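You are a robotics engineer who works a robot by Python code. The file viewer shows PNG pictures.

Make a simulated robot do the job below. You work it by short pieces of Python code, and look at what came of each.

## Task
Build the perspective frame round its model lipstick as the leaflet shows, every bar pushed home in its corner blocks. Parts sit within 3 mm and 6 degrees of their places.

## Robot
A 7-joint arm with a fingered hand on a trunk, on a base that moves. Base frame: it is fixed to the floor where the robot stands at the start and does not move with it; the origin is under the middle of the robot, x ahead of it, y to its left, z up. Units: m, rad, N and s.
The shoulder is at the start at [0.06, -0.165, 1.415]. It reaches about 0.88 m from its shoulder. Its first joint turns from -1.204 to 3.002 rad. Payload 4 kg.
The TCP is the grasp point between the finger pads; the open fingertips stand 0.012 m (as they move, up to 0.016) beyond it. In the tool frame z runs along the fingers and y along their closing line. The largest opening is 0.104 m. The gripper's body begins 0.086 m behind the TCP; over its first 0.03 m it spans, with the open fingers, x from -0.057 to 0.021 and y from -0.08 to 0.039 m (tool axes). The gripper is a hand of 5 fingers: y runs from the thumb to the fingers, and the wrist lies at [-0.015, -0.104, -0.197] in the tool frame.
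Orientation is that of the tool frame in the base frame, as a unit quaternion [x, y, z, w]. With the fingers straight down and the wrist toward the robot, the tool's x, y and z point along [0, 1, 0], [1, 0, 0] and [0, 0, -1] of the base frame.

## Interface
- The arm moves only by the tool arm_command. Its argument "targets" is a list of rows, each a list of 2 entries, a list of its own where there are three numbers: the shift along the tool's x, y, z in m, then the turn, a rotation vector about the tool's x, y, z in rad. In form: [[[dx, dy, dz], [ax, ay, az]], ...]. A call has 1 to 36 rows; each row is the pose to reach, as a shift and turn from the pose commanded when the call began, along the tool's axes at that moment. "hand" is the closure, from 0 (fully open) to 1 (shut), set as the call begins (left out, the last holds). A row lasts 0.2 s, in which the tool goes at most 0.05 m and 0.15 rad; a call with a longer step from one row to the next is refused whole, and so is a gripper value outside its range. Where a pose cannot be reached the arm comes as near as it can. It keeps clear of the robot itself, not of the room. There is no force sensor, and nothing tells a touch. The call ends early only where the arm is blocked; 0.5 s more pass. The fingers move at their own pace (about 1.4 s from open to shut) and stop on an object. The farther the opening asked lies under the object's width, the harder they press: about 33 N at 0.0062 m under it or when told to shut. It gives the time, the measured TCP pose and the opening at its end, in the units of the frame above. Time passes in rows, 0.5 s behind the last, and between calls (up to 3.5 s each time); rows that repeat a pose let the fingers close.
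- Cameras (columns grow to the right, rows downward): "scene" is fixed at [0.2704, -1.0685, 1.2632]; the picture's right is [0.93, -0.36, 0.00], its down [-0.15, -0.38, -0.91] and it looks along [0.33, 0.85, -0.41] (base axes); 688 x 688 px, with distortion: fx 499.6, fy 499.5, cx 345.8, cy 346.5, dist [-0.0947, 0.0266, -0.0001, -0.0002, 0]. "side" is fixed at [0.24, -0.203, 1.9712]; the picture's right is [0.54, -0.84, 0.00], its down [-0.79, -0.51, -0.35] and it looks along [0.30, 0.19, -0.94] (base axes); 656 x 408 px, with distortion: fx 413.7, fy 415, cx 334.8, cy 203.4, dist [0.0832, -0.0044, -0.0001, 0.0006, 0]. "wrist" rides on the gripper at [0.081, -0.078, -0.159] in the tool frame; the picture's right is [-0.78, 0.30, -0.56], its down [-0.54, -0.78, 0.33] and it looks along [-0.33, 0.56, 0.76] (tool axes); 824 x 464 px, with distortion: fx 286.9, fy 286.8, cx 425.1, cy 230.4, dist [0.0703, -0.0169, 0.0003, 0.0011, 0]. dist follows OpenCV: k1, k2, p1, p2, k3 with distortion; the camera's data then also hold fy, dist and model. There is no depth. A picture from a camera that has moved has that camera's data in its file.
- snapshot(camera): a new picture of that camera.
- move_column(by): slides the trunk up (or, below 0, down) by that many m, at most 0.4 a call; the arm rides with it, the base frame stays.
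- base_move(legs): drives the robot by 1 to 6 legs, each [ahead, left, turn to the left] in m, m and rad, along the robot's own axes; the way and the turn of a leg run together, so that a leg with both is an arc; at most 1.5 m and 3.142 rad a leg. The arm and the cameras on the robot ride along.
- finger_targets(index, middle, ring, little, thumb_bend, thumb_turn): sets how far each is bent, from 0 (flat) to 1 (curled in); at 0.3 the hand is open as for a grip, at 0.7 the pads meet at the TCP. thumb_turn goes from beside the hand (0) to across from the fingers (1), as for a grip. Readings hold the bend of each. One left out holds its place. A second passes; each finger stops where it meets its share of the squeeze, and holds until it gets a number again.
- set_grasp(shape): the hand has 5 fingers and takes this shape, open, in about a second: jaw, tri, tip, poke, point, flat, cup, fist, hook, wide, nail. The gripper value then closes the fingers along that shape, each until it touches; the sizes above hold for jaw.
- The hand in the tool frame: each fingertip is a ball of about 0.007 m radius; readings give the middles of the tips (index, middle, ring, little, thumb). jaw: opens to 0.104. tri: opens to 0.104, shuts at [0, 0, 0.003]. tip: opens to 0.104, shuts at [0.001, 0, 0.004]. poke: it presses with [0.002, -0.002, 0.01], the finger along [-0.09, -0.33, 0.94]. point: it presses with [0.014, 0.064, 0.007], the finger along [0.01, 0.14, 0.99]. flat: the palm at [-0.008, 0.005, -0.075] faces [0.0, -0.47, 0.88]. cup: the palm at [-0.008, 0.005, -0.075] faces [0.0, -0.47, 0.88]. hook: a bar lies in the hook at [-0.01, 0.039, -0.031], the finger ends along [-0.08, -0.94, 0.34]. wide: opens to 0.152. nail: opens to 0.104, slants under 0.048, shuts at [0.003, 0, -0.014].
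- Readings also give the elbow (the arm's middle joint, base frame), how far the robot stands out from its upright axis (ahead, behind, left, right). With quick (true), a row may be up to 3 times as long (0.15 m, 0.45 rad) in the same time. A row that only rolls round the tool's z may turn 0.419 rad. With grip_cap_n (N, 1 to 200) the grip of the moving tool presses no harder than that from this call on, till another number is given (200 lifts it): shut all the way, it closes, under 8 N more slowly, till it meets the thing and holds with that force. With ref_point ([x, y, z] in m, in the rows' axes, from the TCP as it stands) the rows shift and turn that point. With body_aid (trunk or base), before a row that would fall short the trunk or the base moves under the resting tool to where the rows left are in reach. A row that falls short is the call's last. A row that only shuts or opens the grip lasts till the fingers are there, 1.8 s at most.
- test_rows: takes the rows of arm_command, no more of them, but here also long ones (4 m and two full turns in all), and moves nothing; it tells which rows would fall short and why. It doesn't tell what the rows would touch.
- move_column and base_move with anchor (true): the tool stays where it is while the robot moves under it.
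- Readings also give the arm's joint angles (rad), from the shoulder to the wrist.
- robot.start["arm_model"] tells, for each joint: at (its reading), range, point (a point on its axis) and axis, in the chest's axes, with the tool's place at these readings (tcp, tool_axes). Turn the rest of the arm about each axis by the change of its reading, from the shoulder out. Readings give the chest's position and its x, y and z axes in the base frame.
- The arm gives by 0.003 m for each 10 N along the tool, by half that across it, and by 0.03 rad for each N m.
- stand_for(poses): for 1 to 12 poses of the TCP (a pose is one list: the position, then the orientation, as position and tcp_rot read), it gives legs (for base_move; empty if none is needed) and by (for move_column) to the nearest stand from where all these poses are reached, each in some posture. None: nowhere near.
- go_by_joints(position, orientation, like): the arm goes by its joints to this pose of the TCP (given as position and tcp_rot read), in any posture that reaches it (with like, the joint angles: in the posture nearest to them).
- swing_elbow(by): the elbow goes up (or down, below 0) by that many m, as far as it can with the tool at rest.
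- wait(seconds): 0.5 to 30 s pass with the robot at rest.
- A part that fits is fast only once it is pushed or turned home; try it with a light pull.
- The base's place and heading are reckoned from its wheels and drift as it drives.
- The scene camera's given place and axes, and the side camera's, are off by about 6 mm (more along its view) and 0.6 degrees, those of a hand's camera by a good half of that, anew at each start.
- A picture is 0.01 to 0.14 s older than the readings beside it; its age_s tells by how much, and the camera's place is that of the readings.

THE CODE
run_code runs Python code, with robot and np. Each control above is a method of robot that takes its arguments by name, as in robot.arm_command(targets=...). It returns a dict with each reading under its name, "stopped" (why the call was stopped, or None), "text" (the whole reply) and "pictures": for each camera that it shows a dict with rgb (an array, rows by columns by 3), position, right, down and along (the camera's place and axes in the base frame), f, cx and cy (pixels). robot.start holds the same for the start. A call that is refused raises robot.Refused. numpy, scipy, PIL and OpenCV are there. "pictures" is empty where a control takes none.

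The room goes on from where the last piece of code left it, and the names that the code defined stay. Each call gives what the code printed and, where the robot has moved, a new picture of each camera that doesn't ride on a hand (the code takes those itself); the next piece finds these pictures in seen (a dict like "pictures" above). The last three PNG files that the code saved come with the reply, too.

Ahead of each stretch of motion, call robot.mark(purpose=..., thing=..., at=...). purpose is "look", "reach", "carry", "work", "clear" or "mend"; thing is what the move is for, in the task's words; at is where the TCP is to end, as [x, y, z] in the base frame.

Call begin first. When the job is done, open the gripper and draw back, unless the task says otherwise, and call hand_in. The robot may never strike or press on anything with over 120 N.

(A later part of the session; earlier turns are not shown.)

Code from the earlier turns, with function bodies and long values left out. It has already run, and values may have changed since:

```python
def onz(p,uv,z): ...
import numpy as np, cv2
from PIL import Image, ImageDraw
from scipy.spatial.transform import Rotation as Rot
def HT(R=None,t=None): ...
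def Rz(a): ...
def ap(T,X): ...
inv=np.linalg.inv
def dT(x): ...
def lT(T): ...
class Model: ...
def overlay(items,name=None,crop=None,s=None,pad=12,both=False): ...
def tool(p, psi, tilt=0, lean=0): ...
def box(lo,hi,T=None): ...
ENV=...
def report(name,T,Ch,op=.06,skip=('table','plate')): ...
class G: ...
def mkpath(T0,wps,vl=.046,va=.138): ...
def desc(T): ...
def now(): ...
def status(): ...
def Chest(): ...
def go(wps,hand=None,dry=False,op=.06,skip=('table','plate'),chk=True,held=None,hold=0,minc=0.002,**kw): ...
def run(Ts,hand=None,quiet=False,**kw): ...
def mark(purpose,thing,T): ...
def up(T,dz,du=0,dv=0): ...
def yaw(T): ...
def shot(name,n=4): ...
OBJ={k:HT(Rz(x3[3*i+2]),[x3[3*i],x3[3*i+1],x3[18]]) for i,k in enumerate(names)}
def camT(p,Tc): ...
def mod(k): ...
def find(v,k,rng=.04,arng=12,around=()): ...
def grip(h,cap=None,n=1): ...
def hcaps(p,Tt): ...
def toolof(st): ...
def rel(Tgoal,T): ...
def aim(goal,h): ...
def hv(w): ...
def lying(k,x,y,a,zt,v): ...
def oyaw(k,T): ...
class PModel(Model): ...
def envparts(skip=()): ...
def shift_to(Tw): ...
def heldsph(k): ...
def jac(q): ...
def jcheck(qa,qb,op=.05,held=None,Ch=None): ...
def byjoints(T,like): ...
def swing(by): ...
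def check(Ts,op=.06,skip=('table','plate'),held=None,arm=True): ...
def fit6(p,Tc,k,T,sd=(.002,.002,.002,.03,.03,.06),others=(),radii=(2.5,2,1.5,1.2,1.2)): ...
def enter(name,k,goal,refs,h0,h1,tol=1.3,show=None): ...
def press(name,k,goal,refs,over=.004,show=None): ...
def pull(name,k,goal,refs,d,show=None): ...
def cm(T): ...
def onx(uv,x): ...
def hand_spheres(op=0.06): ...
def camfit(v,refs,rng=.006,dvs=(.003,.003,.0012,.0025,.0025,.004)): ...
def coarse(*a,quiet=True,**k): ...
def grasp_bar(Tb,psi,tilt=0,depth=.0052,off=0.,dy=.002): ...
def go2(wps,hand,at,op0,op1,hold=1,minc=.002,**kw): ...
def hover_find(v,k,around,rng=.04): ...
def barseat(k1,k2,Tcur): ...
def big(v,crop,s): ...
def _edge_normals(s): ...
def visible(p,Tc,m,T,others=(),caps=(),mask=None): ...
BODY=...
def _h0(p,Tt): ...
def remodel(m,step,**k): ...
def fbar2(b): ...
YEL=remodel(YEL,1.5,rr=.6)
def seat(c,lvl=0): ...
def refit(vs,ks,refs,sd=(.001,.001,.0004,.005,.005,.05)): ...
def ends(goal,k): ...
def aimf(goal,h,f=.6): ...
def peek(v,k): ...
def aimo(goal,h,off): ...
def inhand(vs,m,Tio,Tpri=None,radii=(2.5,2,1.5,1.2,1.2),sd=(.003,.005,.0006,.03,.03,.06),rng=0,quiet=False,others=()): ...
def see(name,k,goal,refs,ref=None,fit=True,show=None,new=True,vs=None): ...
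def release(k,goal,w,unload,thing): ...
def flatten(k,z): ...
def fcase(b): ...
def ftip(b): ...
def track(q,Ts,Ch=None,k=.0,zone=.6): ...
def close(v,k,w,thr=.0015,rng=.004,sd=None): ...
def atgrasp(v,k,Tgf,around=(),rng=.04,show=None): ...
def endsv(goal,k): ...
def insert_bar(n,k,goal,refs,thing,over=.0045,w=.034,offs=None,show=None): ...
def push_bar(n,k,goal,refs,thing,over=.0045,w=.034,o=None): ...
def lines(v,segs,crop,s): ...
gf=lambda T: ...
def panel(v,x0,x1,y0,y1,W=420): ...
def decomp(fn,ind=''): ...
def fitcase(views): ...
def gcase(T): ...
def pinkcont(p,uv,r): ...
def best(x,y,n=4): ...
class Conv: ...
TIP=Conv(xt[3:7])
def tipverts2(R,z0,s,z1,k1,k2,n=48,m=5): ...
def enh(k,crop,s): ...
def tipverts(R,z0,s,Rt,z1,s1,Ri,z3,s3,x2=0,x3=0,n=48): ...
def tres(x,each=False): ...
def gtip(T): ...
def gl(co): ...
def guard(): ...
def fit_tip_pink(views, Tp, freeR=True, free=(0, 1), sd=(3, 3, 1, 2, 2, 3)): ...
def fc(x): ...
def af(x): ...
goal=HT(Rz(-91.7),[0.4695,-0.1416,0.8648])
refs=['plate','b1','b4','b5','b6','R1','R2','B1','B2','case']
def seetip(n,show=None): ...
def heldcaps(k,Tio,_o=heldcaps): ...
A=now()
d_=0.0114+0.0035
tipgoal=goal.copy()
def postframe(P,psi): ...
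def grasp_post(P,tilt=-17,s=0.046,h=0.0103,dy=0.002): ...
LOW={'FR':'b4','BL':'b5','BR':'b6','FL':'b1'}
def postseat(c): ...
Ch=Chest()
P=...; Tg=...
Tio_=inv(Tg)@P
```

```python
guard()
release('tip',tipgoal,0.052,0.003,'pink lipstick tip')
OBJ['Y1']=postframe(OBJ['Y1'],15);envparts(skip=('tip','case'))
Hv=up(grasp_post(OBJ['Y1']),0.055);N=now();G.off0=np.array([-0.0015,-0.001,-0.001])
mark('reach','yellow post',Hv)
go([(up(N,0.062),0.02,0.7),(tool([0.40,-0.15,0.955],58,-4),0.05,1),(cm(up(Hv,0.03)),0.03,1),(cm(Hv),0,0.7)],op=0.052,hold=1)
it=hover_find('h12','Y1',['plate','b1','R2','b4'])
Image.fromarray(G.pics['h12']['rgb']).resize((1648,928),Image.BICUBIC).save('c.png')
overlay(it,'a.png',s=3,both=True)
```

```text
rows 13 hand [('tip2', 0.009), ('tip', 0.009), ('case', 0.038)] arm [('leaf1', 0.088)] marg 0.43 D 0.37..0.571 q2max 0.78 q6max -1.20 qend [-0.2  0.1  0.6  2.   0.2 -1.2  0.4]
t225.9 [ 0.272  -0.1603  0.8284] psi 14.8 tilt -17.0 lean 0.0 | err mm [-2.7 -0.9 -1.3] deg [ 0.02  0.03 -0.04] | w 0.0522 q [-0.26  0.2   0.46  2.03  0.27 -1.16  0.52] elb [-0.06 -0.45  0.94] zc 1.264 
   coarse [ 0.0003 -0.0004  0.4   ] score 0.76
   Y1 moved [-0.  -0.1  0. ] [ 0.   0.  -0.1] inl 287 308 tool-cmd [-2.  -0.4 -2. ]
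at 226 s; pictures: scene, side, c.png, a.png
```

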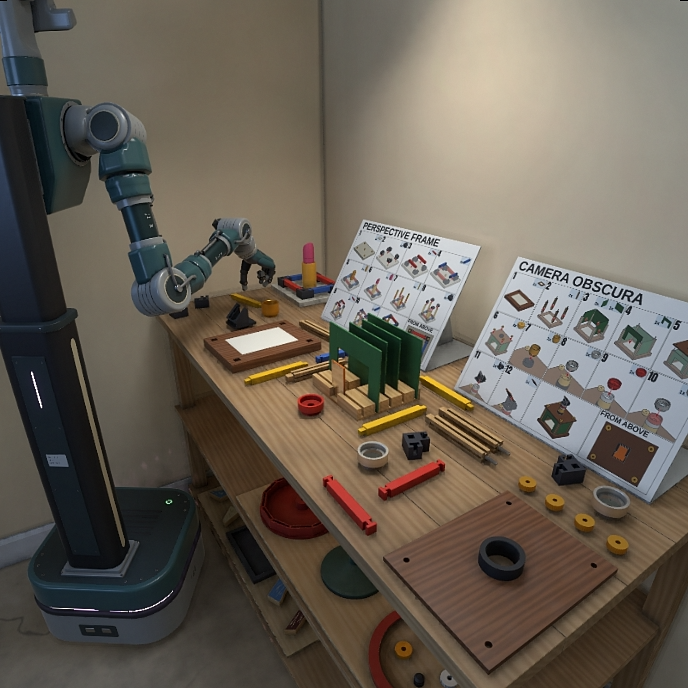

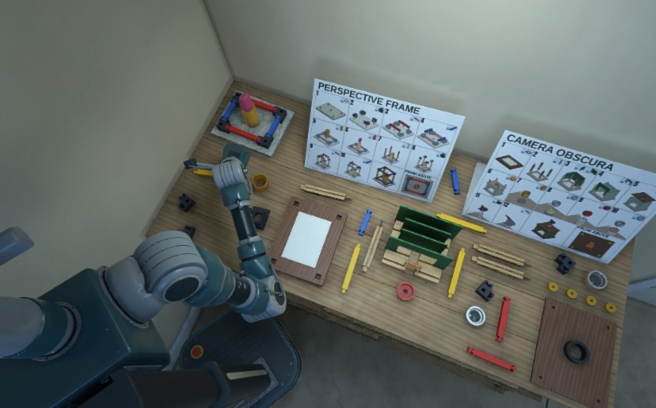

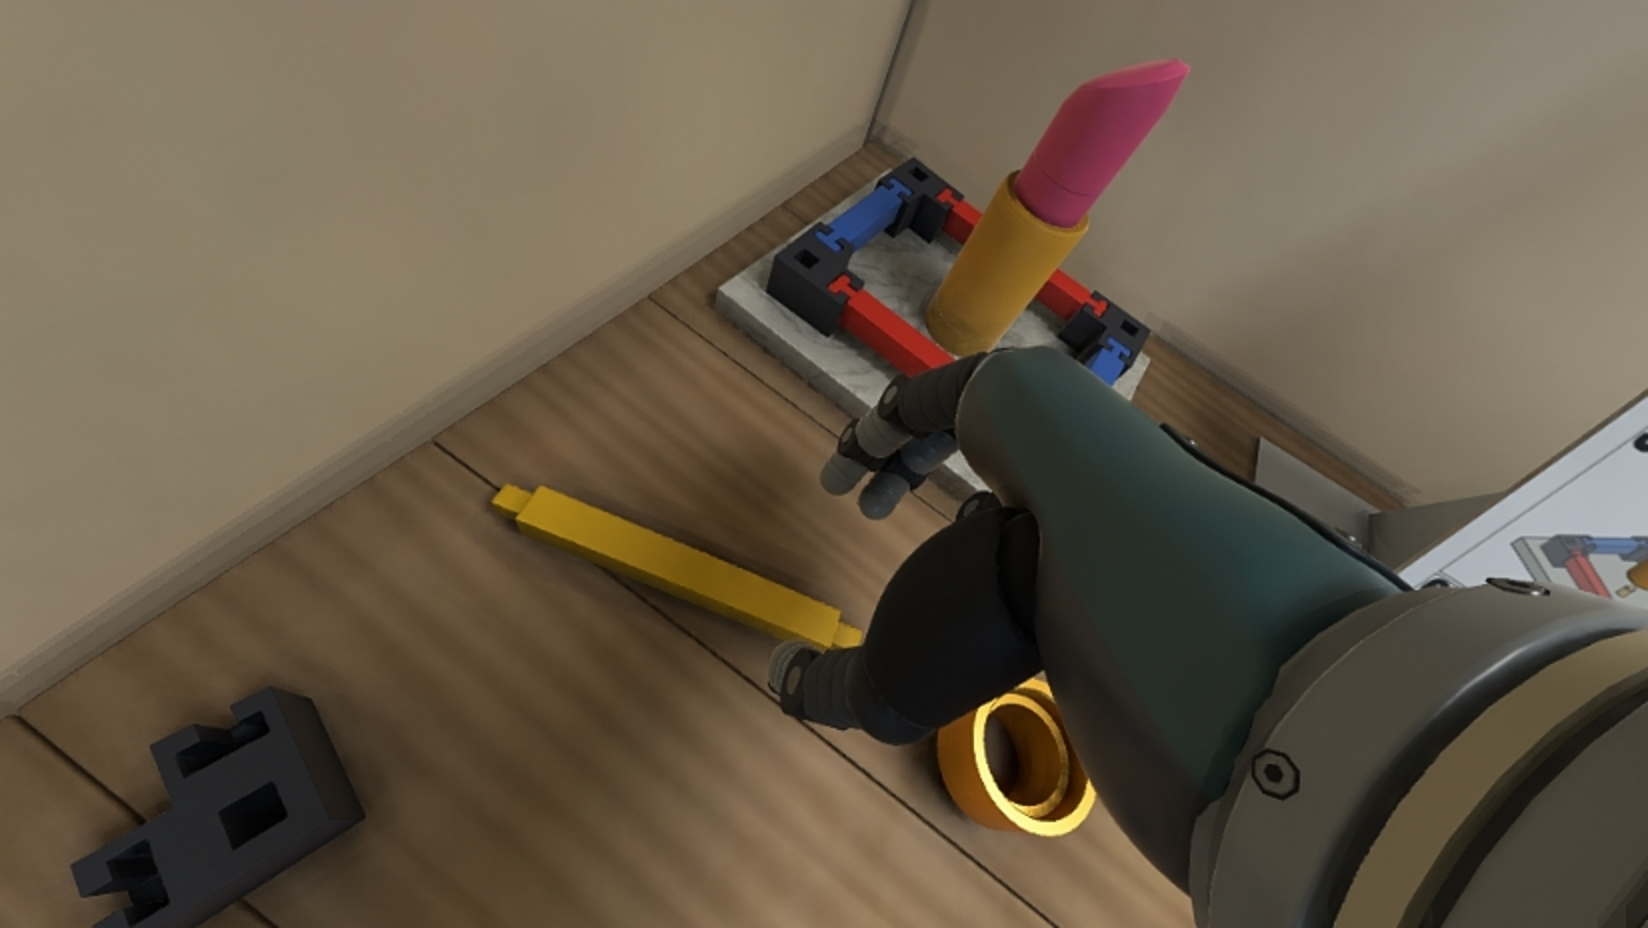

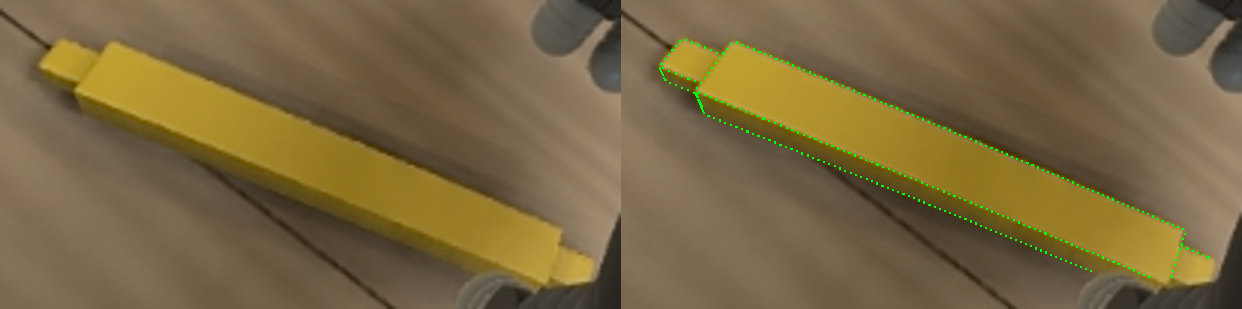

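```python
p=G.pics['h12'];st=camfit('h12',['plate','b1','R2','b5','b6','Y1','case']);Tc=st[0]['Tc']
Tn,_=fit_tip_pink([(p,Tc,hcaps(p,toolof(st)))],OBJ['tip'],False,sd=(.5,.5,2,.3,.3,10));print(rel(OBJ['tip'],Tn))
a=overlay([dict(p=p,Tc=Tc,m=TIP,T=OBJ['tip'])],None,s=6,both=True)
envparts(skip=('tip','case','Y1'))
G.Tg=grasp_post(OBJ['Y1']);G.off0=np.array([-0.0018,-0.0007,-0.0015])
mark('reach','yellow post',G.Tg)
go([(cm(G.Tg),0,0.45)],hand=hv(0.034),op=0.04,hold=1)
ok=atgrasp('g12','Y1',grasp_post,around=['plate','b1','R2','case'],rng=0.01,show='b.png');print(ok);a.save('a.png')
```

```text
tipfit [-0.34 -0.19 -0.88 -4.97 -0.25 -1.71  0.  ] n [220] med 0.16
(array([-0.18,  0.34, -0.88]), array([-0.11,  4.97, -1.71]))
  rows 5 hand [('cup', 0.019), ('holder', 0.058), ('o_b4y', 0.07)] arm [('holder', 0.09)] marg 0.51 D 0.39..0.421 q2max 0.20 q6max -1.00 qend [-0.3  0.2  0.4  1.9  0.3 -1.   0.5]
t227.3 [ 0.2728 -0.1609  0.7766] psi 15.1 tilt -17.0 lean -0.0 | err mm [-2.2 -1.1  1.4] deg [ 0.03 -0.01  0.31] | w 0.0338 q [-0.3   0.22  0.4   1.89  0.26 -0.99  0.56] elb [-0.06 -0.46  0.94] zc 1.264 
  (weak fit 1090 839 637 )
  moved [-0.09  0.01  0.  ] [0.   0.   0.45] 277/297 tool-cmd [-2.71 -1.7   0.13] to go (tool) [0.3 1.4 1.8] [ 0.3 -0.1 -0.3]
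True
at 227 s; pictures: scene, side, b.png, a.png
```

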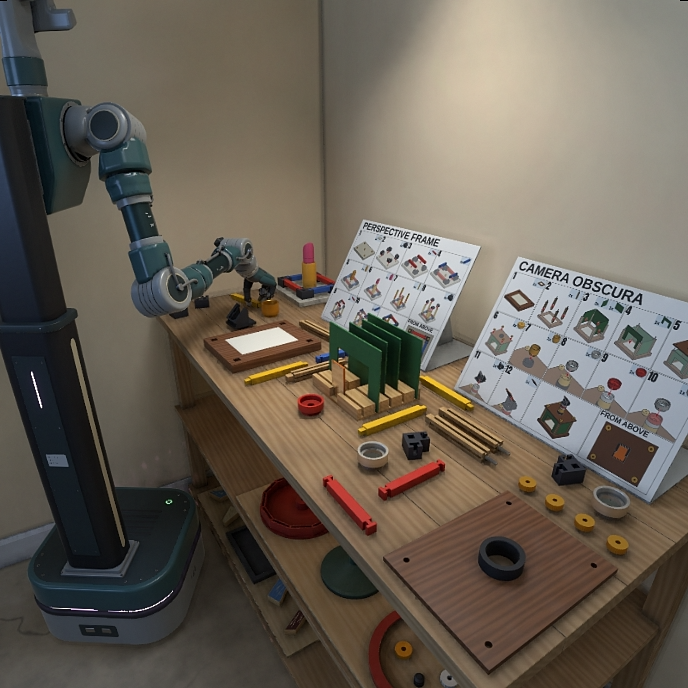

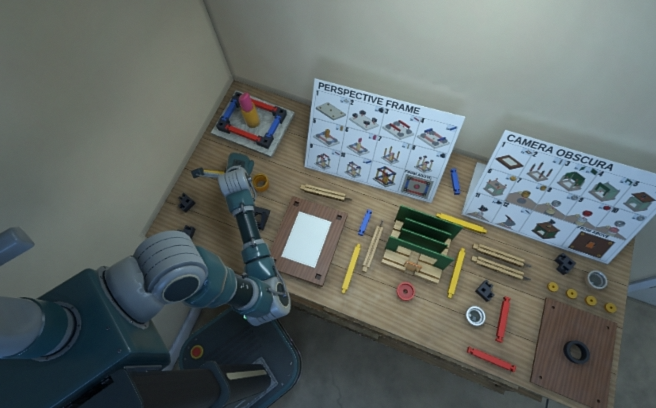

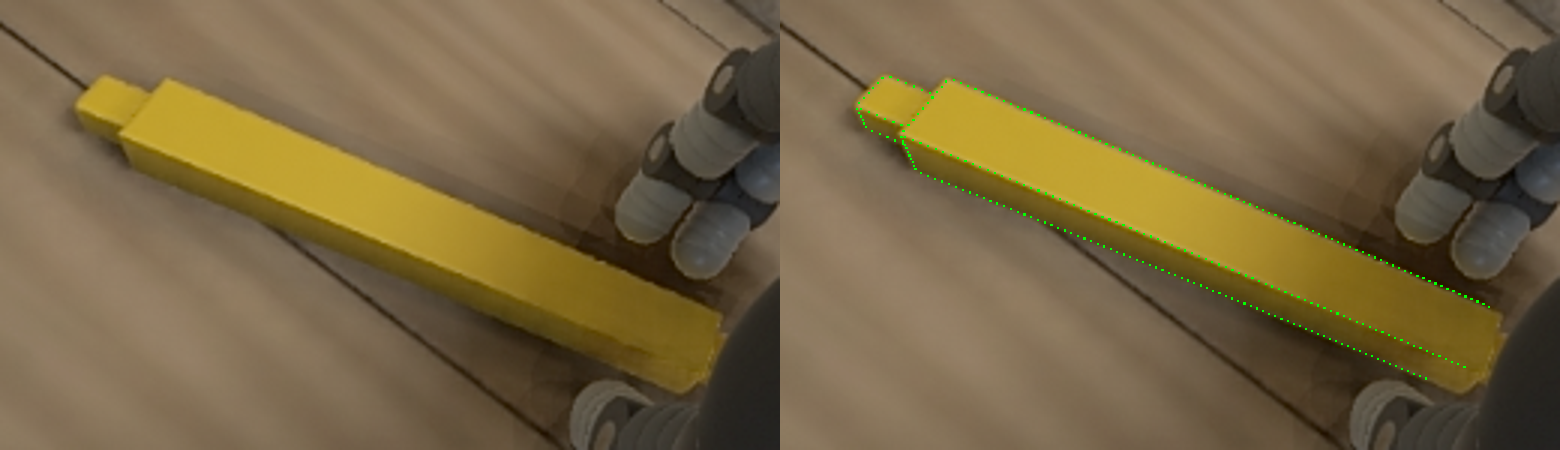

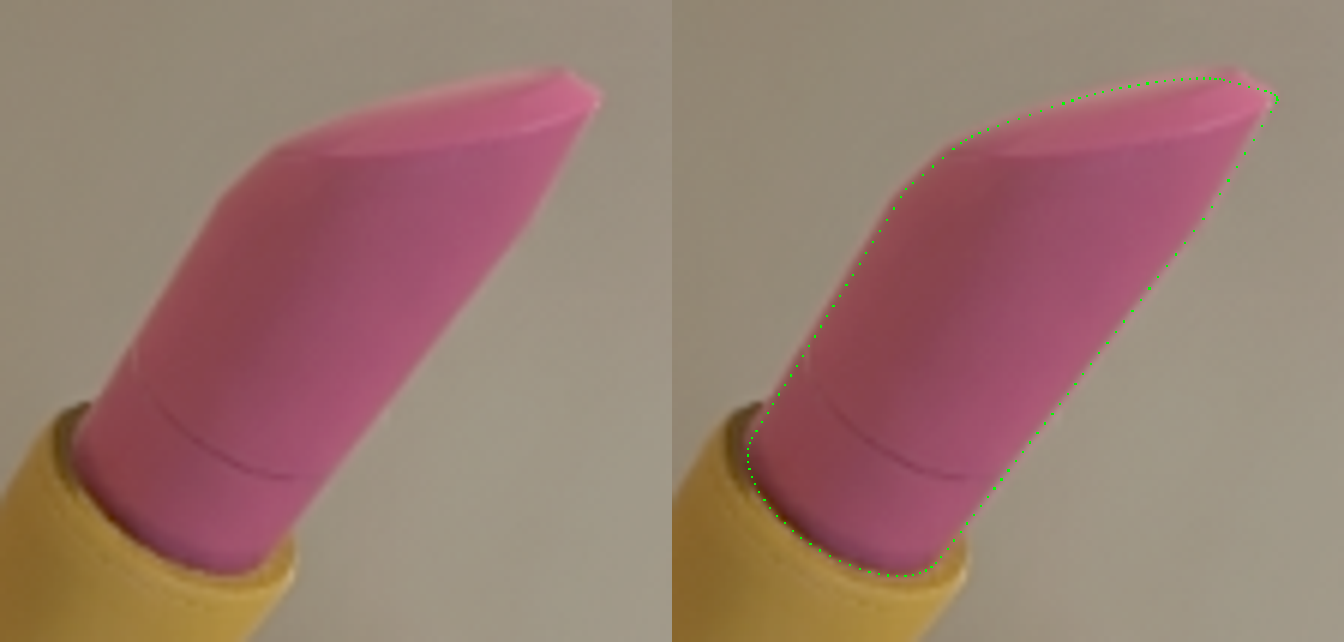

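```python
def close2(v,k,w,f=0.75,thr=0.0012,sd=(0.002,0.003,0.001,0.03,0.015,0.04)):
    d=lT(inv(G.Tt)@G.Tg);Tt=G.Tt
    if np.linalg.norm(d[:3])>thr or np.linalg.norm(d[3:])>0.02:
        d[:3]*=f;run([now()@dT(d)],quiet=True);Tt=Tt@dT(d)
    run([now()],hand=hv(w),quiet=True);shot(v)
    G.Tpri=inv(Tt)@OBJ[k];G.sd=sd
    G.Tio,it=inhand(v,mod(k),G.Tpri,G.Tpri,sd=G.sd,rng=0.004);status()
    return it
it=close2('g12c','Y1',0.0062);overlay(it,'a.png',s=3,pad=25,both=True)
tp_=ap(inv(G.Tio),np.array(G.r['fingertips']));print(np.round(tp_*1000,1))
```

```text
inhand ['g12c'] d mm [-2.  -4.4  0.3] deg [-1.4 -0.3  3.2] sd [0.76 0.42 0.93] [0.67 0.74 0.37] 104 48 0.522
t229.3 [ 0.2745 -0.158   0.7773] psi 15.0 tilt -17.1 lean -0.1 | err mm [-1.4  1.   3.4] deg [ 0.23 -0.27 -0.16] | w 0.0107 q [-0.29  0.22  0.4   1.89  0.26 -0.99  0.56] elb [-0.06 -0.46  0.94] zc 1.264 
[[ -8.6  14.9  35.1]
 [ -1.4  20.2  49.9]
 [-59.    1.8  87.4]
 [-61.3   1.3 100.3]
 [ -5.4  -3.7  50.3]]
at 229 s; pictures: scene, side, a.png
```

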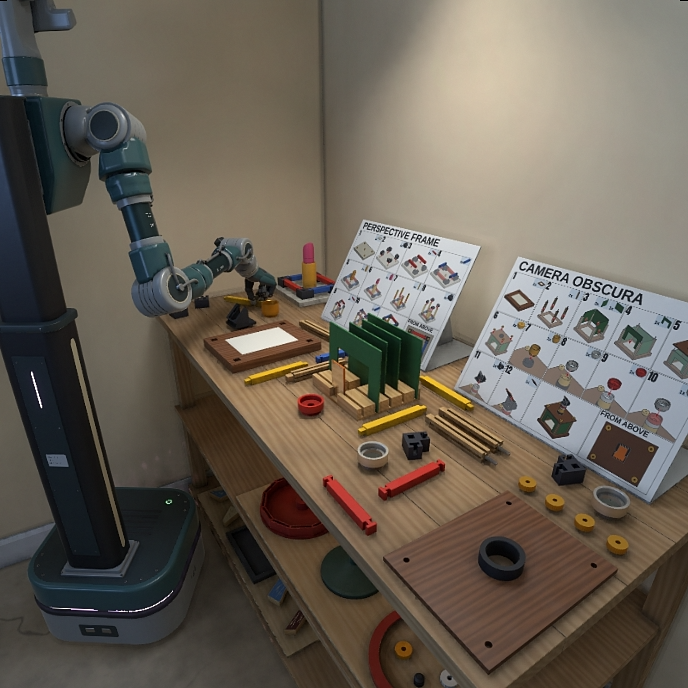

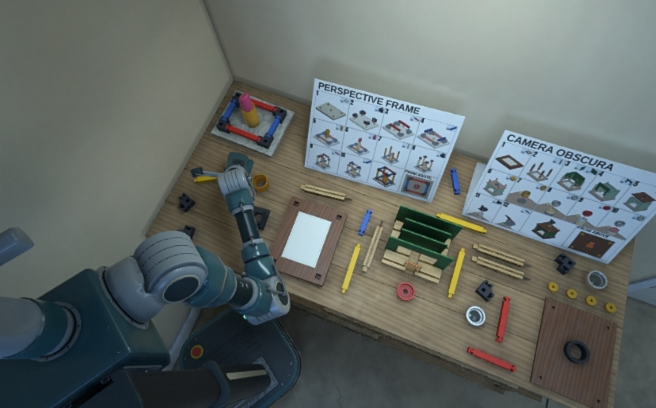

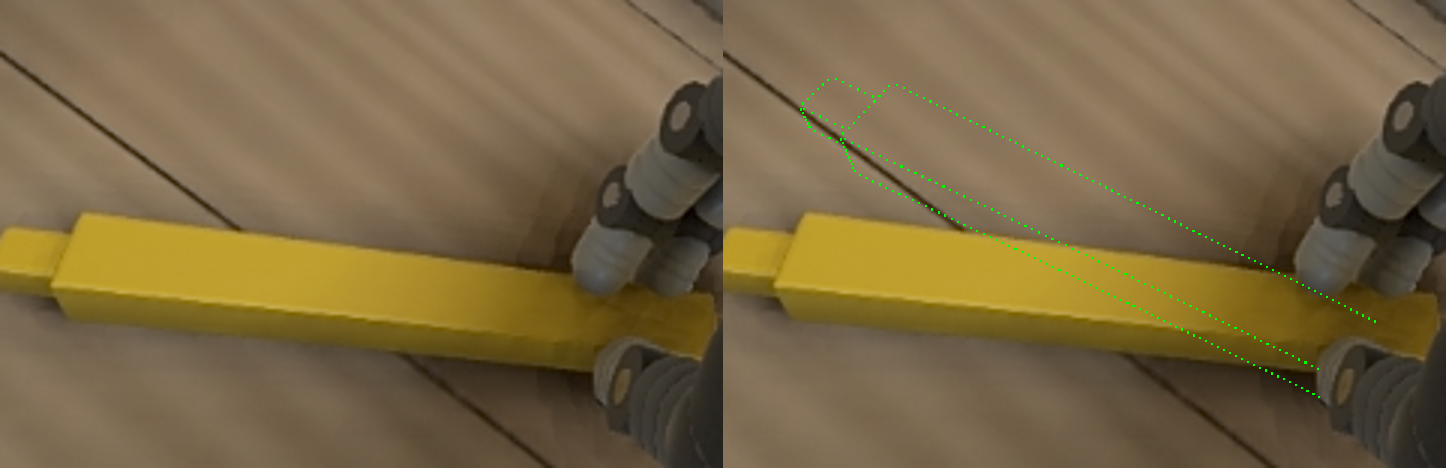

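```python
p=G.pics['g12c'];st=camfit('g12c',['plate','b1','R2','case','b5']);Tt=toolof(st);print(rel(now(),Tt),G.info)
print(np.array(G.r['fingertips']),G.r['bend'])
print('tips z above table',np.round((ap(Tt,np.array(G.r['fingertips']))[:,2]-G.zt)*1000,1))
st0=camfit('g12',['plate','b1','R2','case','b5']);print('before',rel(inv(G.TB)@G.pics['g12']['cmd'],toolof(st0)),np.round((ap(toolof(st0),G.pics['g12']['tips'])[:,2]-G.zt)*1000,1))
for L in G.log[-3:]: print(L[0],np.round((L[2][:3,3]-L[1][:3,3])@G.TB[:3,:3]*1000,1),L[4],L[6][:2],L[6][4])
piv=ap(OBJ['Y1'],[0,0,0.046]);Tn=HT(None,piv)@HT(Rz(17))@HT(None,-piv)@OBJ['Y1']
it=[dict(p=p,Tc=st[0]['Tc'],m=YEL,T=Tn,caps=hcaps(p,Tt),mask=BODY)]
Tn=coarse(it,piv,0.008,8,0.001,0.5)@Tn
Tn,it=fit6(p,st[0]['Tc'],'Y1',Tn,sd=(.001,.003,.003,.05,.02,.05));print(rel(OBJ['Y1'],Tn),Tn[2,3]-G.zt)
print(np.round(ap(inv(Tn)@Tt,np.array(G.r['fingertips']))*1000,1))
overlay(it,'a.png',s=3,pad=25,both=True);big('g12c',(370,200,470,350),6).save('b.png');Y1now=Tn
```

```text
(weak fit 1411 1116 873 )
(array([-2.38,  0.17,  1.88]), array([ 0.44, -0.4 , -0.29])) {'n': 1116, 'N': 1411, 'inl': 873, 'med': 0.238, 'sd': array([0.0001, 0.0001, 0.0002, 0.0006, 0.0006, 0.0007])}
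[[ 0.0095  0.0096  0.0016]
 [-0.007   0.014   0.004 ]
 [-0.0246 -0.007  -0.0617]
 [-0.0362 -0.0083 -0.0677]
 [-0.0049 -0.0099  0.0006]] [0.7, 0.64, 1.0, 1.0, 0.65, 1.0]
tips z above table [17.3 10.2 67.6 69.9 13.9]
  (weak fit 1418 1133 869 )
before (array([-2.67, -1.66,  0.12]), array([ 0.12, -0.19,  0.08])) [14.4  9.1 61.  64.2 12.8]
227.3 [-2.2 -1.1  1.4] 0.0338 [[0.0081, 0.0234, 0.0037], [-0.0089, 0.024, 0.004]] [-0.0001, -0.0232, 0.0027]
227.8 [-2.5 -0.7  1.8] 0.0344 [[0.0078, 0.0244, 0.0051], [-0.0089, 0.024, 0.004]] [0.0, -0.0252, 0.0024]
229.3 [-1.4  1.   3.4] 0.0107 [[0.0095, 0.0096, 0.0016], [-0.007, 0.014, 0.004]] [-0.0049, -0.0099, 0.0006]
  fit6 Y1 [-0.08  0.01 -0.  ] [-2.08  3.3   0.14] sd [0.55 0.2  0.25] 259 247
(array([-8.32, -5.41, -0.  ]), array([-1.59,  3.58, 16.54])) 0.00769997681498491
[[-10.4  10.6  37.8]
 [ -3.2  10.9  53.5]
 [-58.4 -23.8  82.1]
 [-60.3 -29.   94. ]
 [ -5.4 -11.9  45.6]]
at 229 s; pictures: a.png, b.png
```

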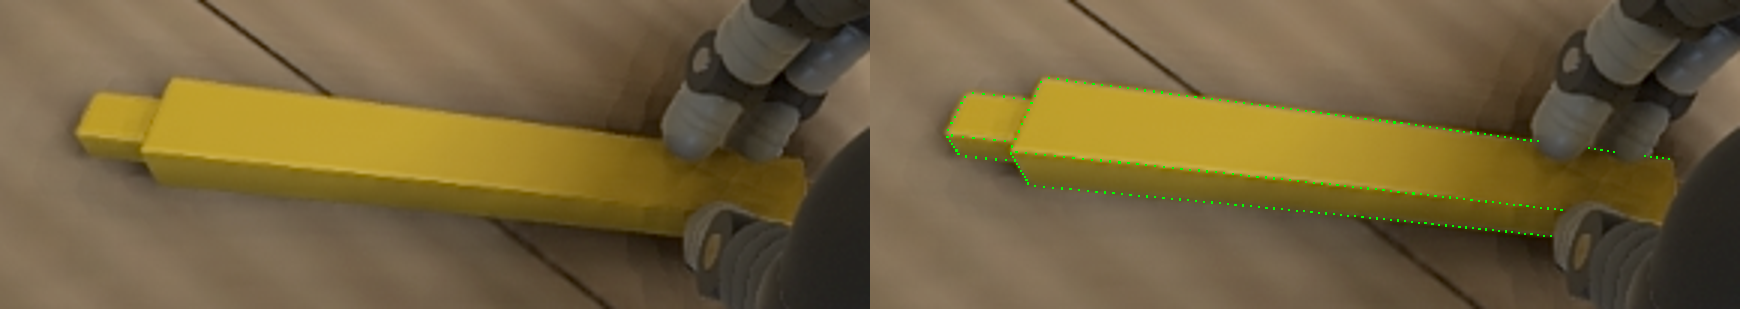

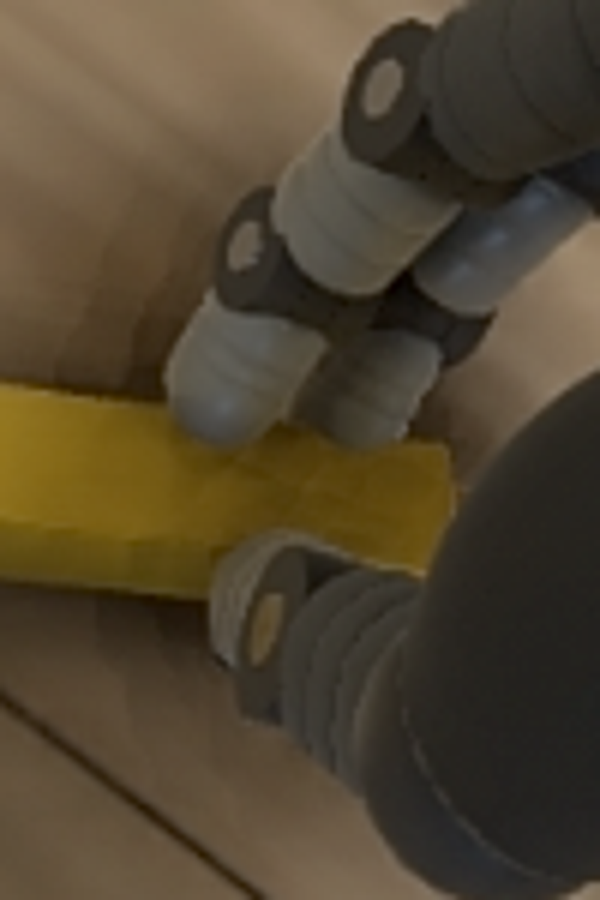

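```python
print(ENV['cup'][0][:3,3],ENV['cup'][1])
def frg(b): return ([],[],[(b.R,-b.H,b.o)])
CUP=Model(frg,dict(R=27,H=33),1.5) if False else None
decomp(Model.__init__)
pa=camT(G.pics['h11'],camfit('h11',['plate','b1','b4','R2','B1'])[0]['Tc']);pb=camT(G.pics['h12'],camfit('h12',['plate','b1','R2','b5','b6','case'])[0]['Tc'])
for z in (0.785,0.79,0.795,0.80):
    print(z,[np.round(onz(pa,np.array(u)/2,z)[:2],4) for u in ((350,400),(539,400),(444,331),(444,467))],[np.round(onz(pb,np.array(u)/2,z)[:2],4) for u in ((975,760),(1050,835))])
ss=[robot.snapshot(camera='scene')['pictures']['scene']['rgb'].astype(float) for i in range(6)]
Image.fromarray((255*(np.mean(ss,0)/255)**0.6).astype('uint8')).crop((215,250,305,325)).resize((1170,975),Image.BICUBIC).save('a.png')
ss=[robot.snapshot(camera='side')['pictures']['side']['rgb'].astype(float) for i in range(6)]
Image.fromarray((255*(np.mean(ss,0)/255)**0.6).astype('uint8')).crop((185,140,290,215)).resize((1050,750),Image.BICUBIC).save('b.png')
```

```text
[ 0.2775 -0.2605  0.78  ] [0.0245 0.0245 0.02  ]
def __init__ (s, par, fn, step=1.5) : s.names=list(par); L100:; for in s.names (end L118); k=it; append par[k]; ->L100; L118:; s.names; k=k; s.v=np.array([],float); s.fn=fn; s.step=step; s.build(); return None; !SWAP; !SWAP; k=?
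0.785 [array([ 0.2526, -0.2617]), array([ 0.3024, -0.2454]), array([ 0.2691, -0.2277]), array([ 0.2808, -0.2784])] [array([ 0.2648, -0.2464]), array([ 0.2603, -0.281 ])]
0.79 [array([ 0.2535, -0.2638]), array([ 0.3022, -0.2478]), array([ 0.2697, -0.2306]), array([ 0.2811, -0.2801])] [array([ 0.2631, -0.2442]), array([ 0.2587, -0.2781])]
0.795 [array([ 0.2544, -0.2659]), array([ 0.302 , -0.2503]), array([ 0.2702, -0.2334]), array([ 0.2813, -0.2818])] [array([ 0.2614, -0.2421]), array([ 0.2571, -0.2752])]
0.8 [array([ 0.2553, -0.268 ]), array([ 0.3018, -0.2527]), array([ 0.2707, -0.2363]), array([ 0.2816, -0.2836])] [array([ 0.2596, -0.24  ]), array([ 0.2555, -0.2723])]
at 229 s; pictures: a.png, b.png
```

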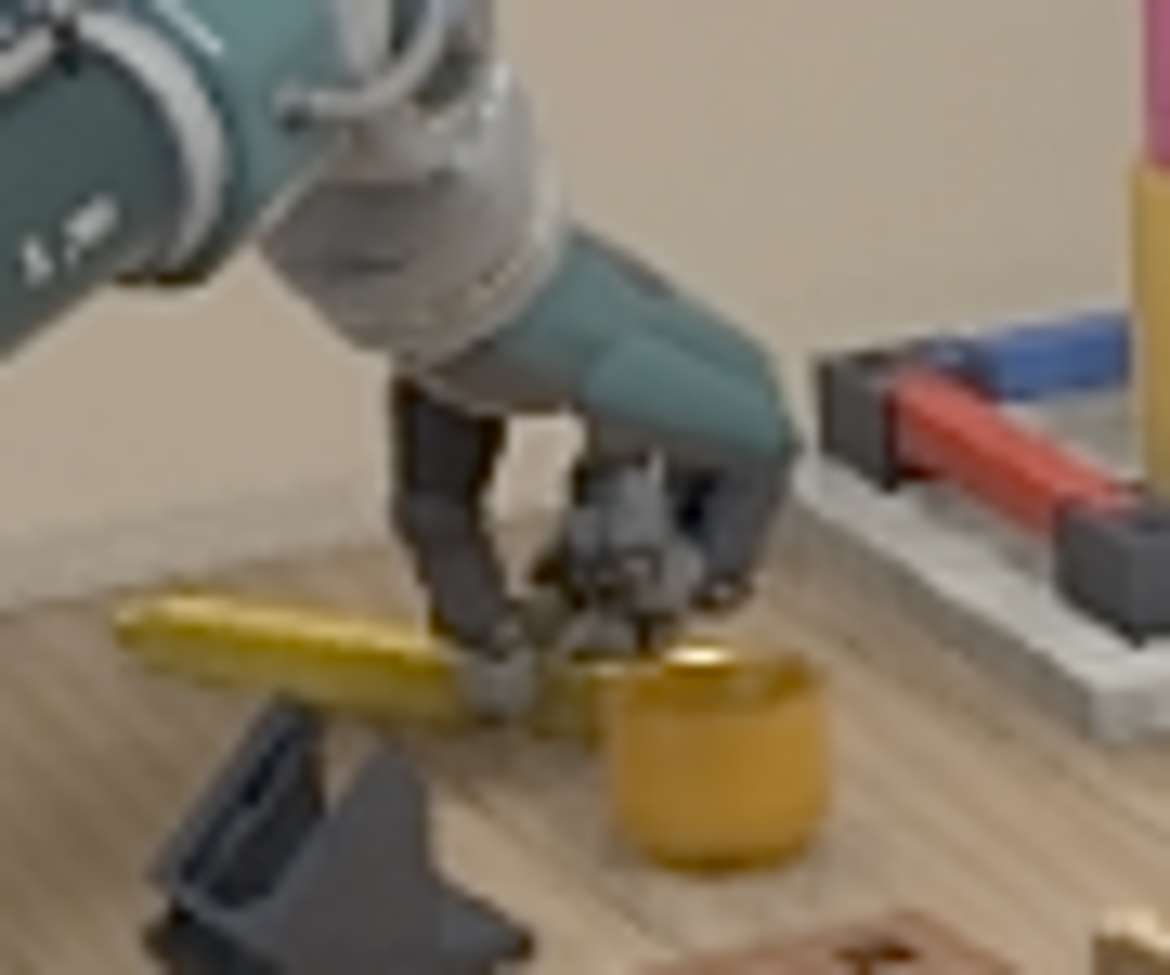

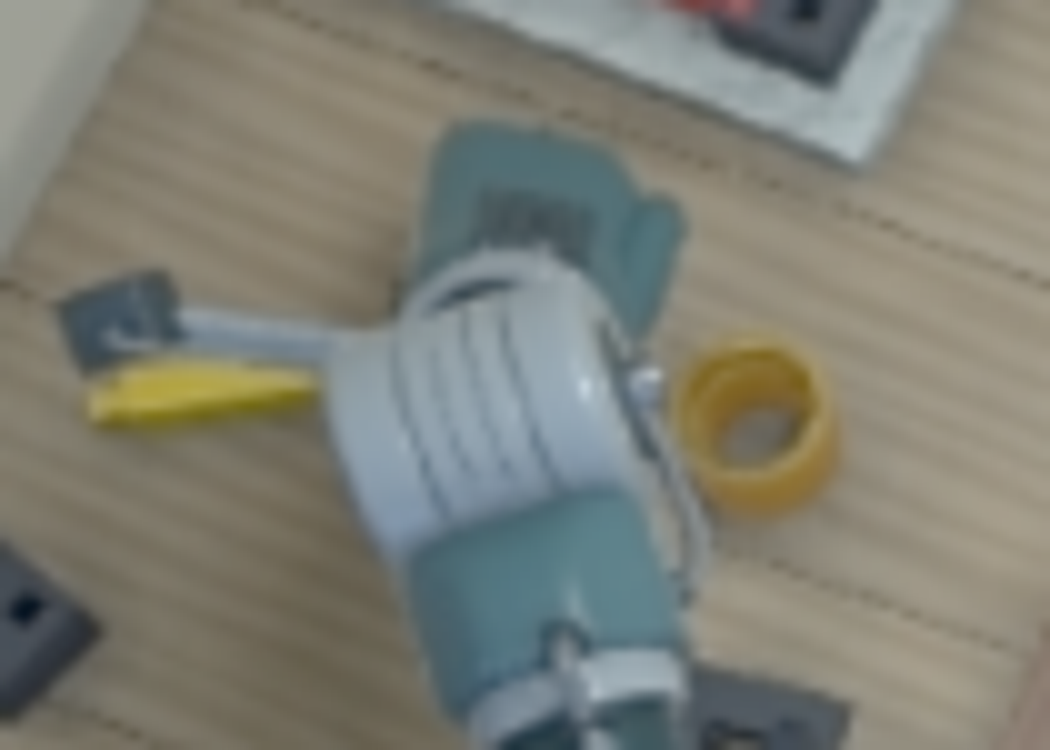

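```python
OBJ['Y1']=postframe(Y1now,31);OBJ['Y1'][2,3]=G.zt+0.0078
def gpost(P): return grasp_post(P,tilt=-10,s=0.044,h=0.0092)
G.Tg=gpost(OBJ['Y1']);G.off0=np.array([-0.002,-0.0008,-0.0008]);N=now()
mark('mend','yellow post',G.Tg)
Ts=[N]+mkpath(N,[(cm(G.Tg),0,0.7)]);Ts+=[Ts[-1]];check(Ts,0.034)
run(Ts,hand=hv(0.034))
ok=atgrasp('g13','Y1',gpost,around=['plate','b1','R2','case'],rng=0.01,show='b.png');print(ok)
print('tips z above table',np.round((ap(G.Tt,np.array(G.r['fingertips']))[:,2]-G.zt)*1000,1))
```

```text
rows 7 hand [('cup', 0.02), ('holder', 0.058), ('o_b4y', 0.061)] arm [('holder', 0.09)] marg 0.63 D 0.42..0.433 q2max 0.40 q6max -0.98 qend [-0.3  0.4  0.3  1.8  0.4 -1.   0.4]
t232.4 [ 0.2772 -0.1575  0.7731] psi 31.6 tilt -10.1 lean -0.1 | err mm [-0.8 -0.5 -0.4] deg [ 0.17 -0.05 -0.21] | w 0.0345 q [-0.3   0.4   0.31  1.84  0.42 -0.97  0.35] elb [-0.01 -0.49  0.96] zc 1.264 
  (weak fit 905 679 475 )
  moved [ 2.47 -0.83  0.  ] [ 0.    0.   -3.67] 276/286 tool-cmd [-1.72 -0.19 -1.81] to go (tool) [-2.2 -1.7 -1.4] [-0.1 -0.2  3.5]
True
tips z above table [ 9.7  8.  62.2 66.4  8.5]
at 232 s; pictures: scene, side, b.png
```

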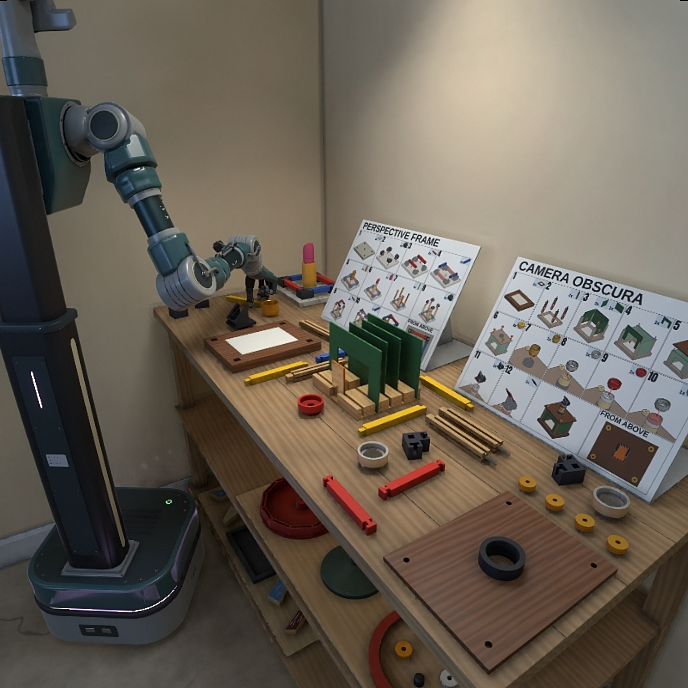

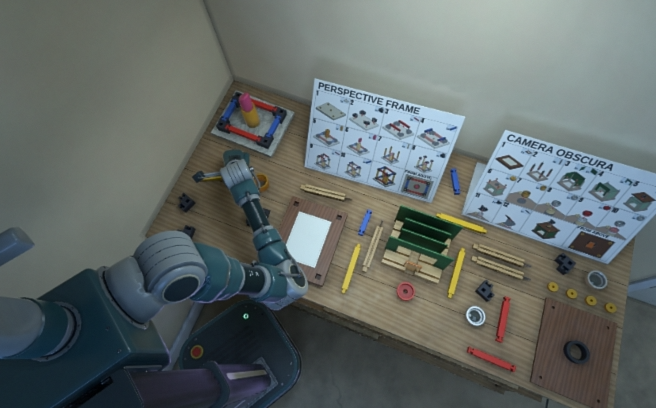

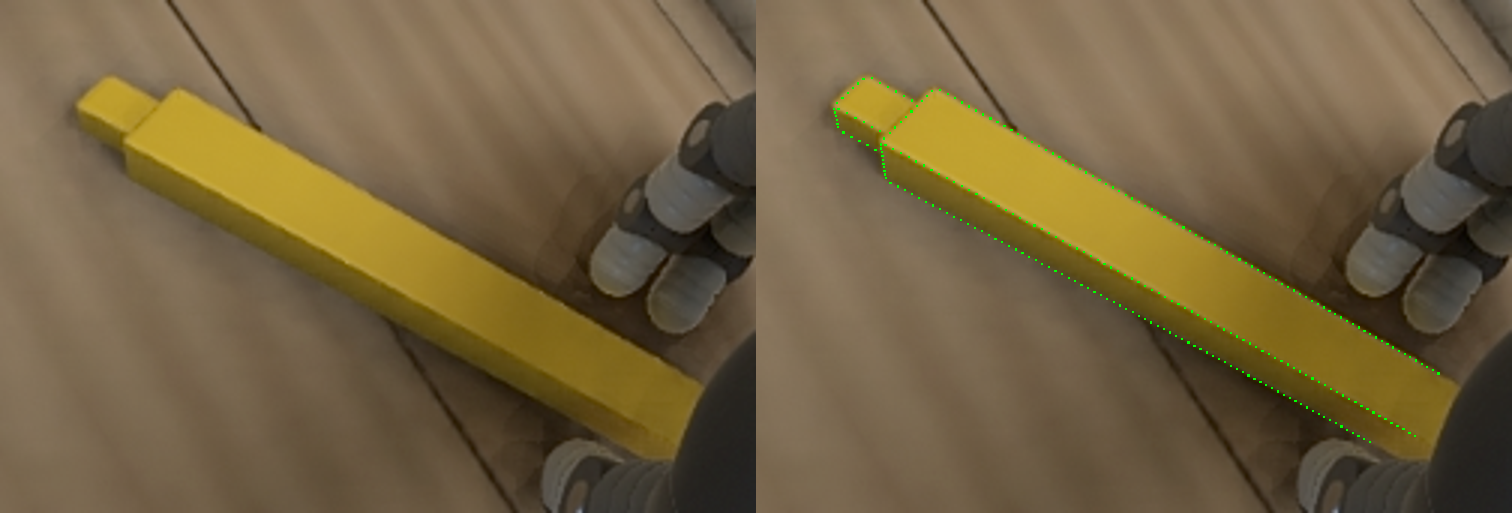

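```python
G.Tg=up(G.Tg,-0.0005)
it=close2('g13c','Y1',0.0062,f=0.85);overlay(it,'a.png',s=3,pad=25,both=True)
print(np.array(G.r['fingertips']),G.r['bend'])
print(np.round(ap(inv(G.Tio),np.array(G.r['fingertips']))*1000,1))
```

```text
inhand ['g13c'] d mm [-0.1  2.3  0.2] deg [0.8 0.5 6.8] sd [0.32 0.3  0.61] [0.28 0.45 0.23] 270 260 0.103
t234.3 [ 0.2762 -0.1613  0.7736] psi 28.5 tilt -9.8 lean 0.6 | err mm [-1.6 -1.7 -0.3] deg [-0.01  0.1   0.15] | w 0.0123 q [-0.3   0.37  0.32  1.85  0.36 -1.    0.4 ] elb [-0.02 -0.48  0.96] zc 1.264 
[[ 0.0022  0.0121  0.0032]
 [-0.0095  0.0115  0.0031]
 [-0.0232 -0.0068 -0.0593]
 [-0.0361 -0.007  -0.0663]
 [-0.0003 -0.0129  0.0023]] [0.67, 0.68, 0.98, 0.99, 0.64, 1.0]
[[ -2.3  11.7  40.4]
 [ -0.4  12.5  51.9]
 [-59.1  -4.9  77.8]
 [-63.9  -3.7  91.6]
 [ -1.9 -12.8  45.9]]
at 234 s; pictures: scene, side, a.png
```

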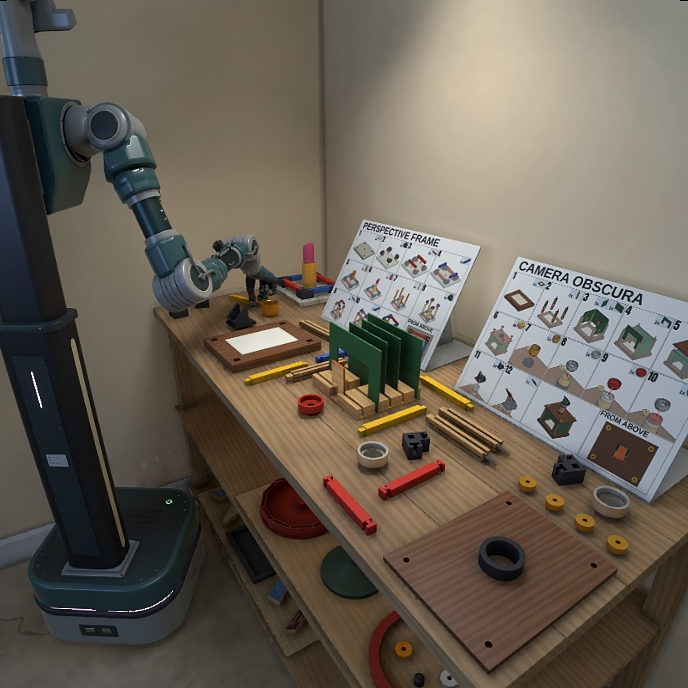

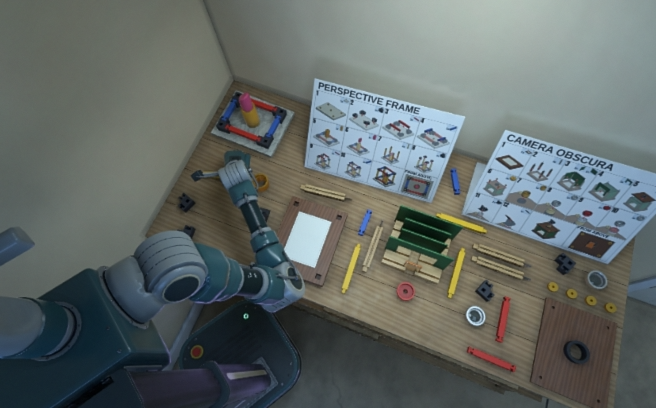

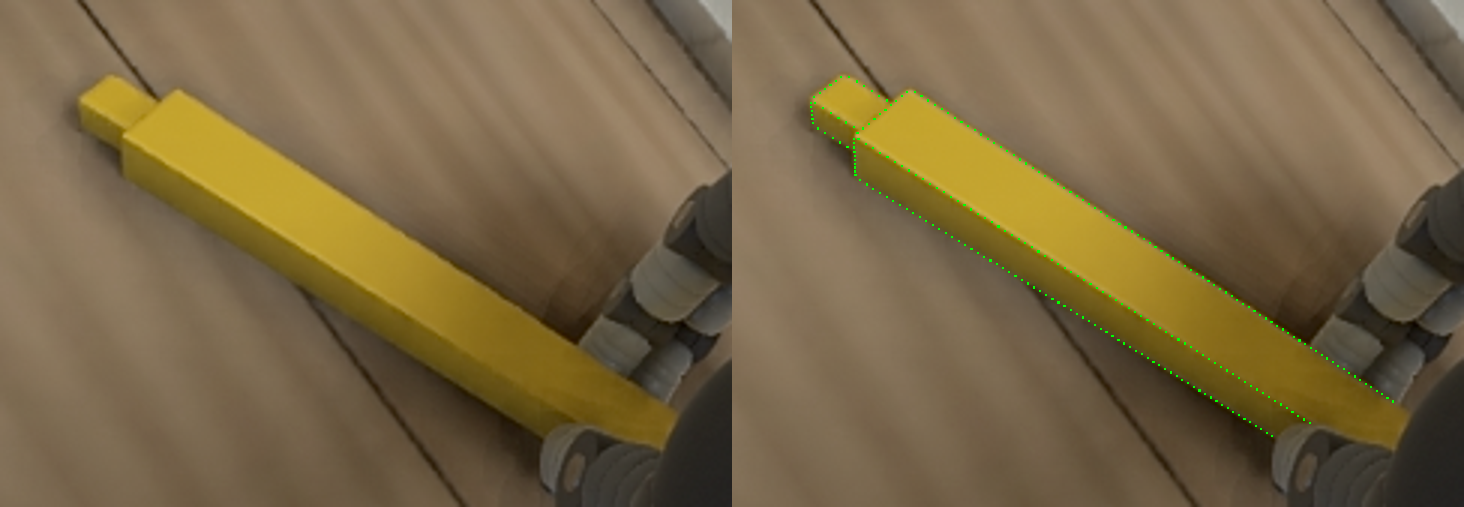

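```python
goal=postseat('BL');G.off0=np.array([-0.0018,-0.0012,-0.0015])
Tp=up(goal,0.030)@inv(G.Tio);N=now();print(desc(Tp))
from scipy.spatial.transform import Slerp
def mid(Ta,Tb,t,p):
    return HT(Slerp([0,1],Rot.from_matrix([Ta[:3,:3],Tb[:3,:3]]))(t).as_matrix(),p)
wps=[(up(N,0.045),0.03,0.7),(mid(N,Tp,0.55,[0.30,-0.12,0.93]),0.06,1),(mid(N,Tp,0.97,[0.43,-0.065,0.965]),0.04,1),(cm(up(Tp,0.012,-0.004)),0.008,0.8),(cm(Tp),0,0.25)]
Ts=go(wps,dry=True,op=0.016,held=heldsph('Y1'))
Q=track(G.q,Ts)
for T,q in zip(Ts,Q): print(desc(T),np.round(ap(T@G.Tio,[0,0,-0.076]),3),np.round(q,2))
```

```text
[ 0.5273 -0.0627  0.942 ] psi 89.6 tilt 80.4 lean 6.6
  rows 20 hand [('o_b5', 0.019), ('o_b5y', 0.019), ('o_R1', 0.025)] arm [('tip2', 0.098)] marg 0.36 D 0.35..0.529 q2max 0.90 q6max -0.44 qend [ 0.2  0.9 -0.3  1.4 -0.4 -0.4 -0.2]
  test: every row is in reach
fingertips at the last pose, as now bent (base frame): [[0.745, 0.561, 0.939], [0.747, 0.562, 0.951], [0.692, 0.534, 0.978], [0.688, 0.534, 0.99], [0.749, 0.538, 0.944]]
[ 0.2778 -0.1596  0.7877] psi 28.3 tilt -9.7 lean 0.5 [ 0.233 -0.048  0.783] [-0.3   0.38  0.33  1.89  0.36 -1.05  0.41]
[ 0.2787 -0.158   0.8152] psi 29.5 tilt -7.9 lean -0.4 [ 0.232 -0.047  0.807] [-0.29  0.4   0.33  1.97  0.35 -1.12  0.42]
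[ 0.281  -0.1539  0.8334] psi 32.6 tilt -3.1 lean -2.7 [ 0.229 -0.046  0.816] [-0.28  0.43  0.3   2.02  0.29 -1.15  0.4 ]
[ 0.2838 -0.1489  0.8489] psi 36.8 tilt 3.1 lean -5.1 [ 0.228 -0.046  0.819] [-0.27  0.46  0.26  2.06  0.21 -1.18  0.37]
[ 0.2866 -0.1439  0.863 ] psi 41.2 tilt 9.5 lean -7.0 [ 0.227 -0.047  0.821] [-0.26  0.49  0.21  2.09  0.13 -1.19  0.34]
[ 0.2895 -0.1388  0.8771] psi 45.8 tilt 16.0 lean -8.4 [ 0.229 -0.049  0.824] [-0.25  0.52  0.16  2.12  0.06 -1.2   0.3 ]
[ 0.2934 -0.1335  0.8908] psi 50.5 tilt 22.7 lean -9.3 [ 0.233 -0.052  0.826] [-0.23  0.56  0.11  2.14 -0.01 -1.21  0.26]
[ 0.2992 -0.1279  0.9036] psi 55.3 tilt 29.4 lean -9.7 [ 0.24  -0.055  0.828] [-0.21  0.59  0.06  2.15 -0.07 -1.21  0.21]
[ 0.307  -0.1217  0.9156] psi 60.2 tilt 36.1 lean -9.5 [ 0.251 -0.057  0.83 ] [-0.19  0.63  0.01  2.15 -0.13 -1.2   0.16]
[ 0.3175 -0.115   0.9263] psi 65.0 tilt 42.7 lean -8.7 [ 0.267 -0.06   0.832] [-0.17  0.67 -0.03  2.14 -0.17 -1.17  0.11]
[ 0.3313 -0.1076  0.9357] psi 69.6 tilt 49.3 lean -7.4 [ 0.287 -0.062  0.833] [-0.14  0.71 -0.07  2.11 -0.22 -1.13  0.05]
[ 0.3492 -0.0992  0.9431] psi 74.1 tilt 55.7 lean -5.6 [ 0.312 -0.063  0.834] [-0.11  0.76 -0.11  2.07 -0.25 -1.08  0.  ]
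[ 0.3707 -0.0901  0.949 ] psi 78.3 tilt 61.9 lean -3.3 [ 0.342 -0.063  0.835] [-0.08  0.8  -0.15  2.   -0.29 -1.   -0.05]
[ 0.3924 -0.0809  0.9549] psi 82.2 tilt 68.0 lean -0.6 [ 0.373 -0.063  0.837] [-0.04  0.84 -0.19  1.94 -0.32 -0.92 -0.09]
[ 0.4176 -0.0718  0.9601] psi 85.8 tilt 73.8 lean 2.5 [ 0.409 -0.063  0.84 ] [ 0.01  0.87 -0.23  1.85 -0.36 -0.82 -0.14]
[ 0.4507 -0.0651  0.9621] psi 88.3 tilt 78.0 lean 5.1 [ 0.451 -0.062  0.842] [ 0.06  0.9  -0.26  1.74 -0.38 -0.7  -0.17]
[ 0.4858 -0.063   0.9594] psi 89.1 tilt 79.4 lean 6.0 [ 0.488 -0.062  0.839] [ 0.13  0.9  -0.28  1.61 -0.38 -0.6  -0.18]
[ 0.513  -0.062   0.9567] psi 89.5 tilt 80.1 lean 6.4 [ 0.517 -0.062  0.836] [ 0.19  0.9  -0.29  1.5  -0.38 -0.51 -0.19]
[ 0.526  -0.0615  0.9518] psi 89.6 tilt 80.4 lean 6.6 [ 0.531 -0.062  0.831] [ 0.22  0.89 -0.3   1.44 -0.39 -0.47 -0.19]
[ 0.5291 -0.0615  0.9435] psi 89.6 tilt 80.4 lean 6.6 [ 0.534 -0.062  0.823] [ 0.22  0.87 -0.29  1.41 -0.42 -0.44 -0.18]
at 234 s; pictures: scene, side
```

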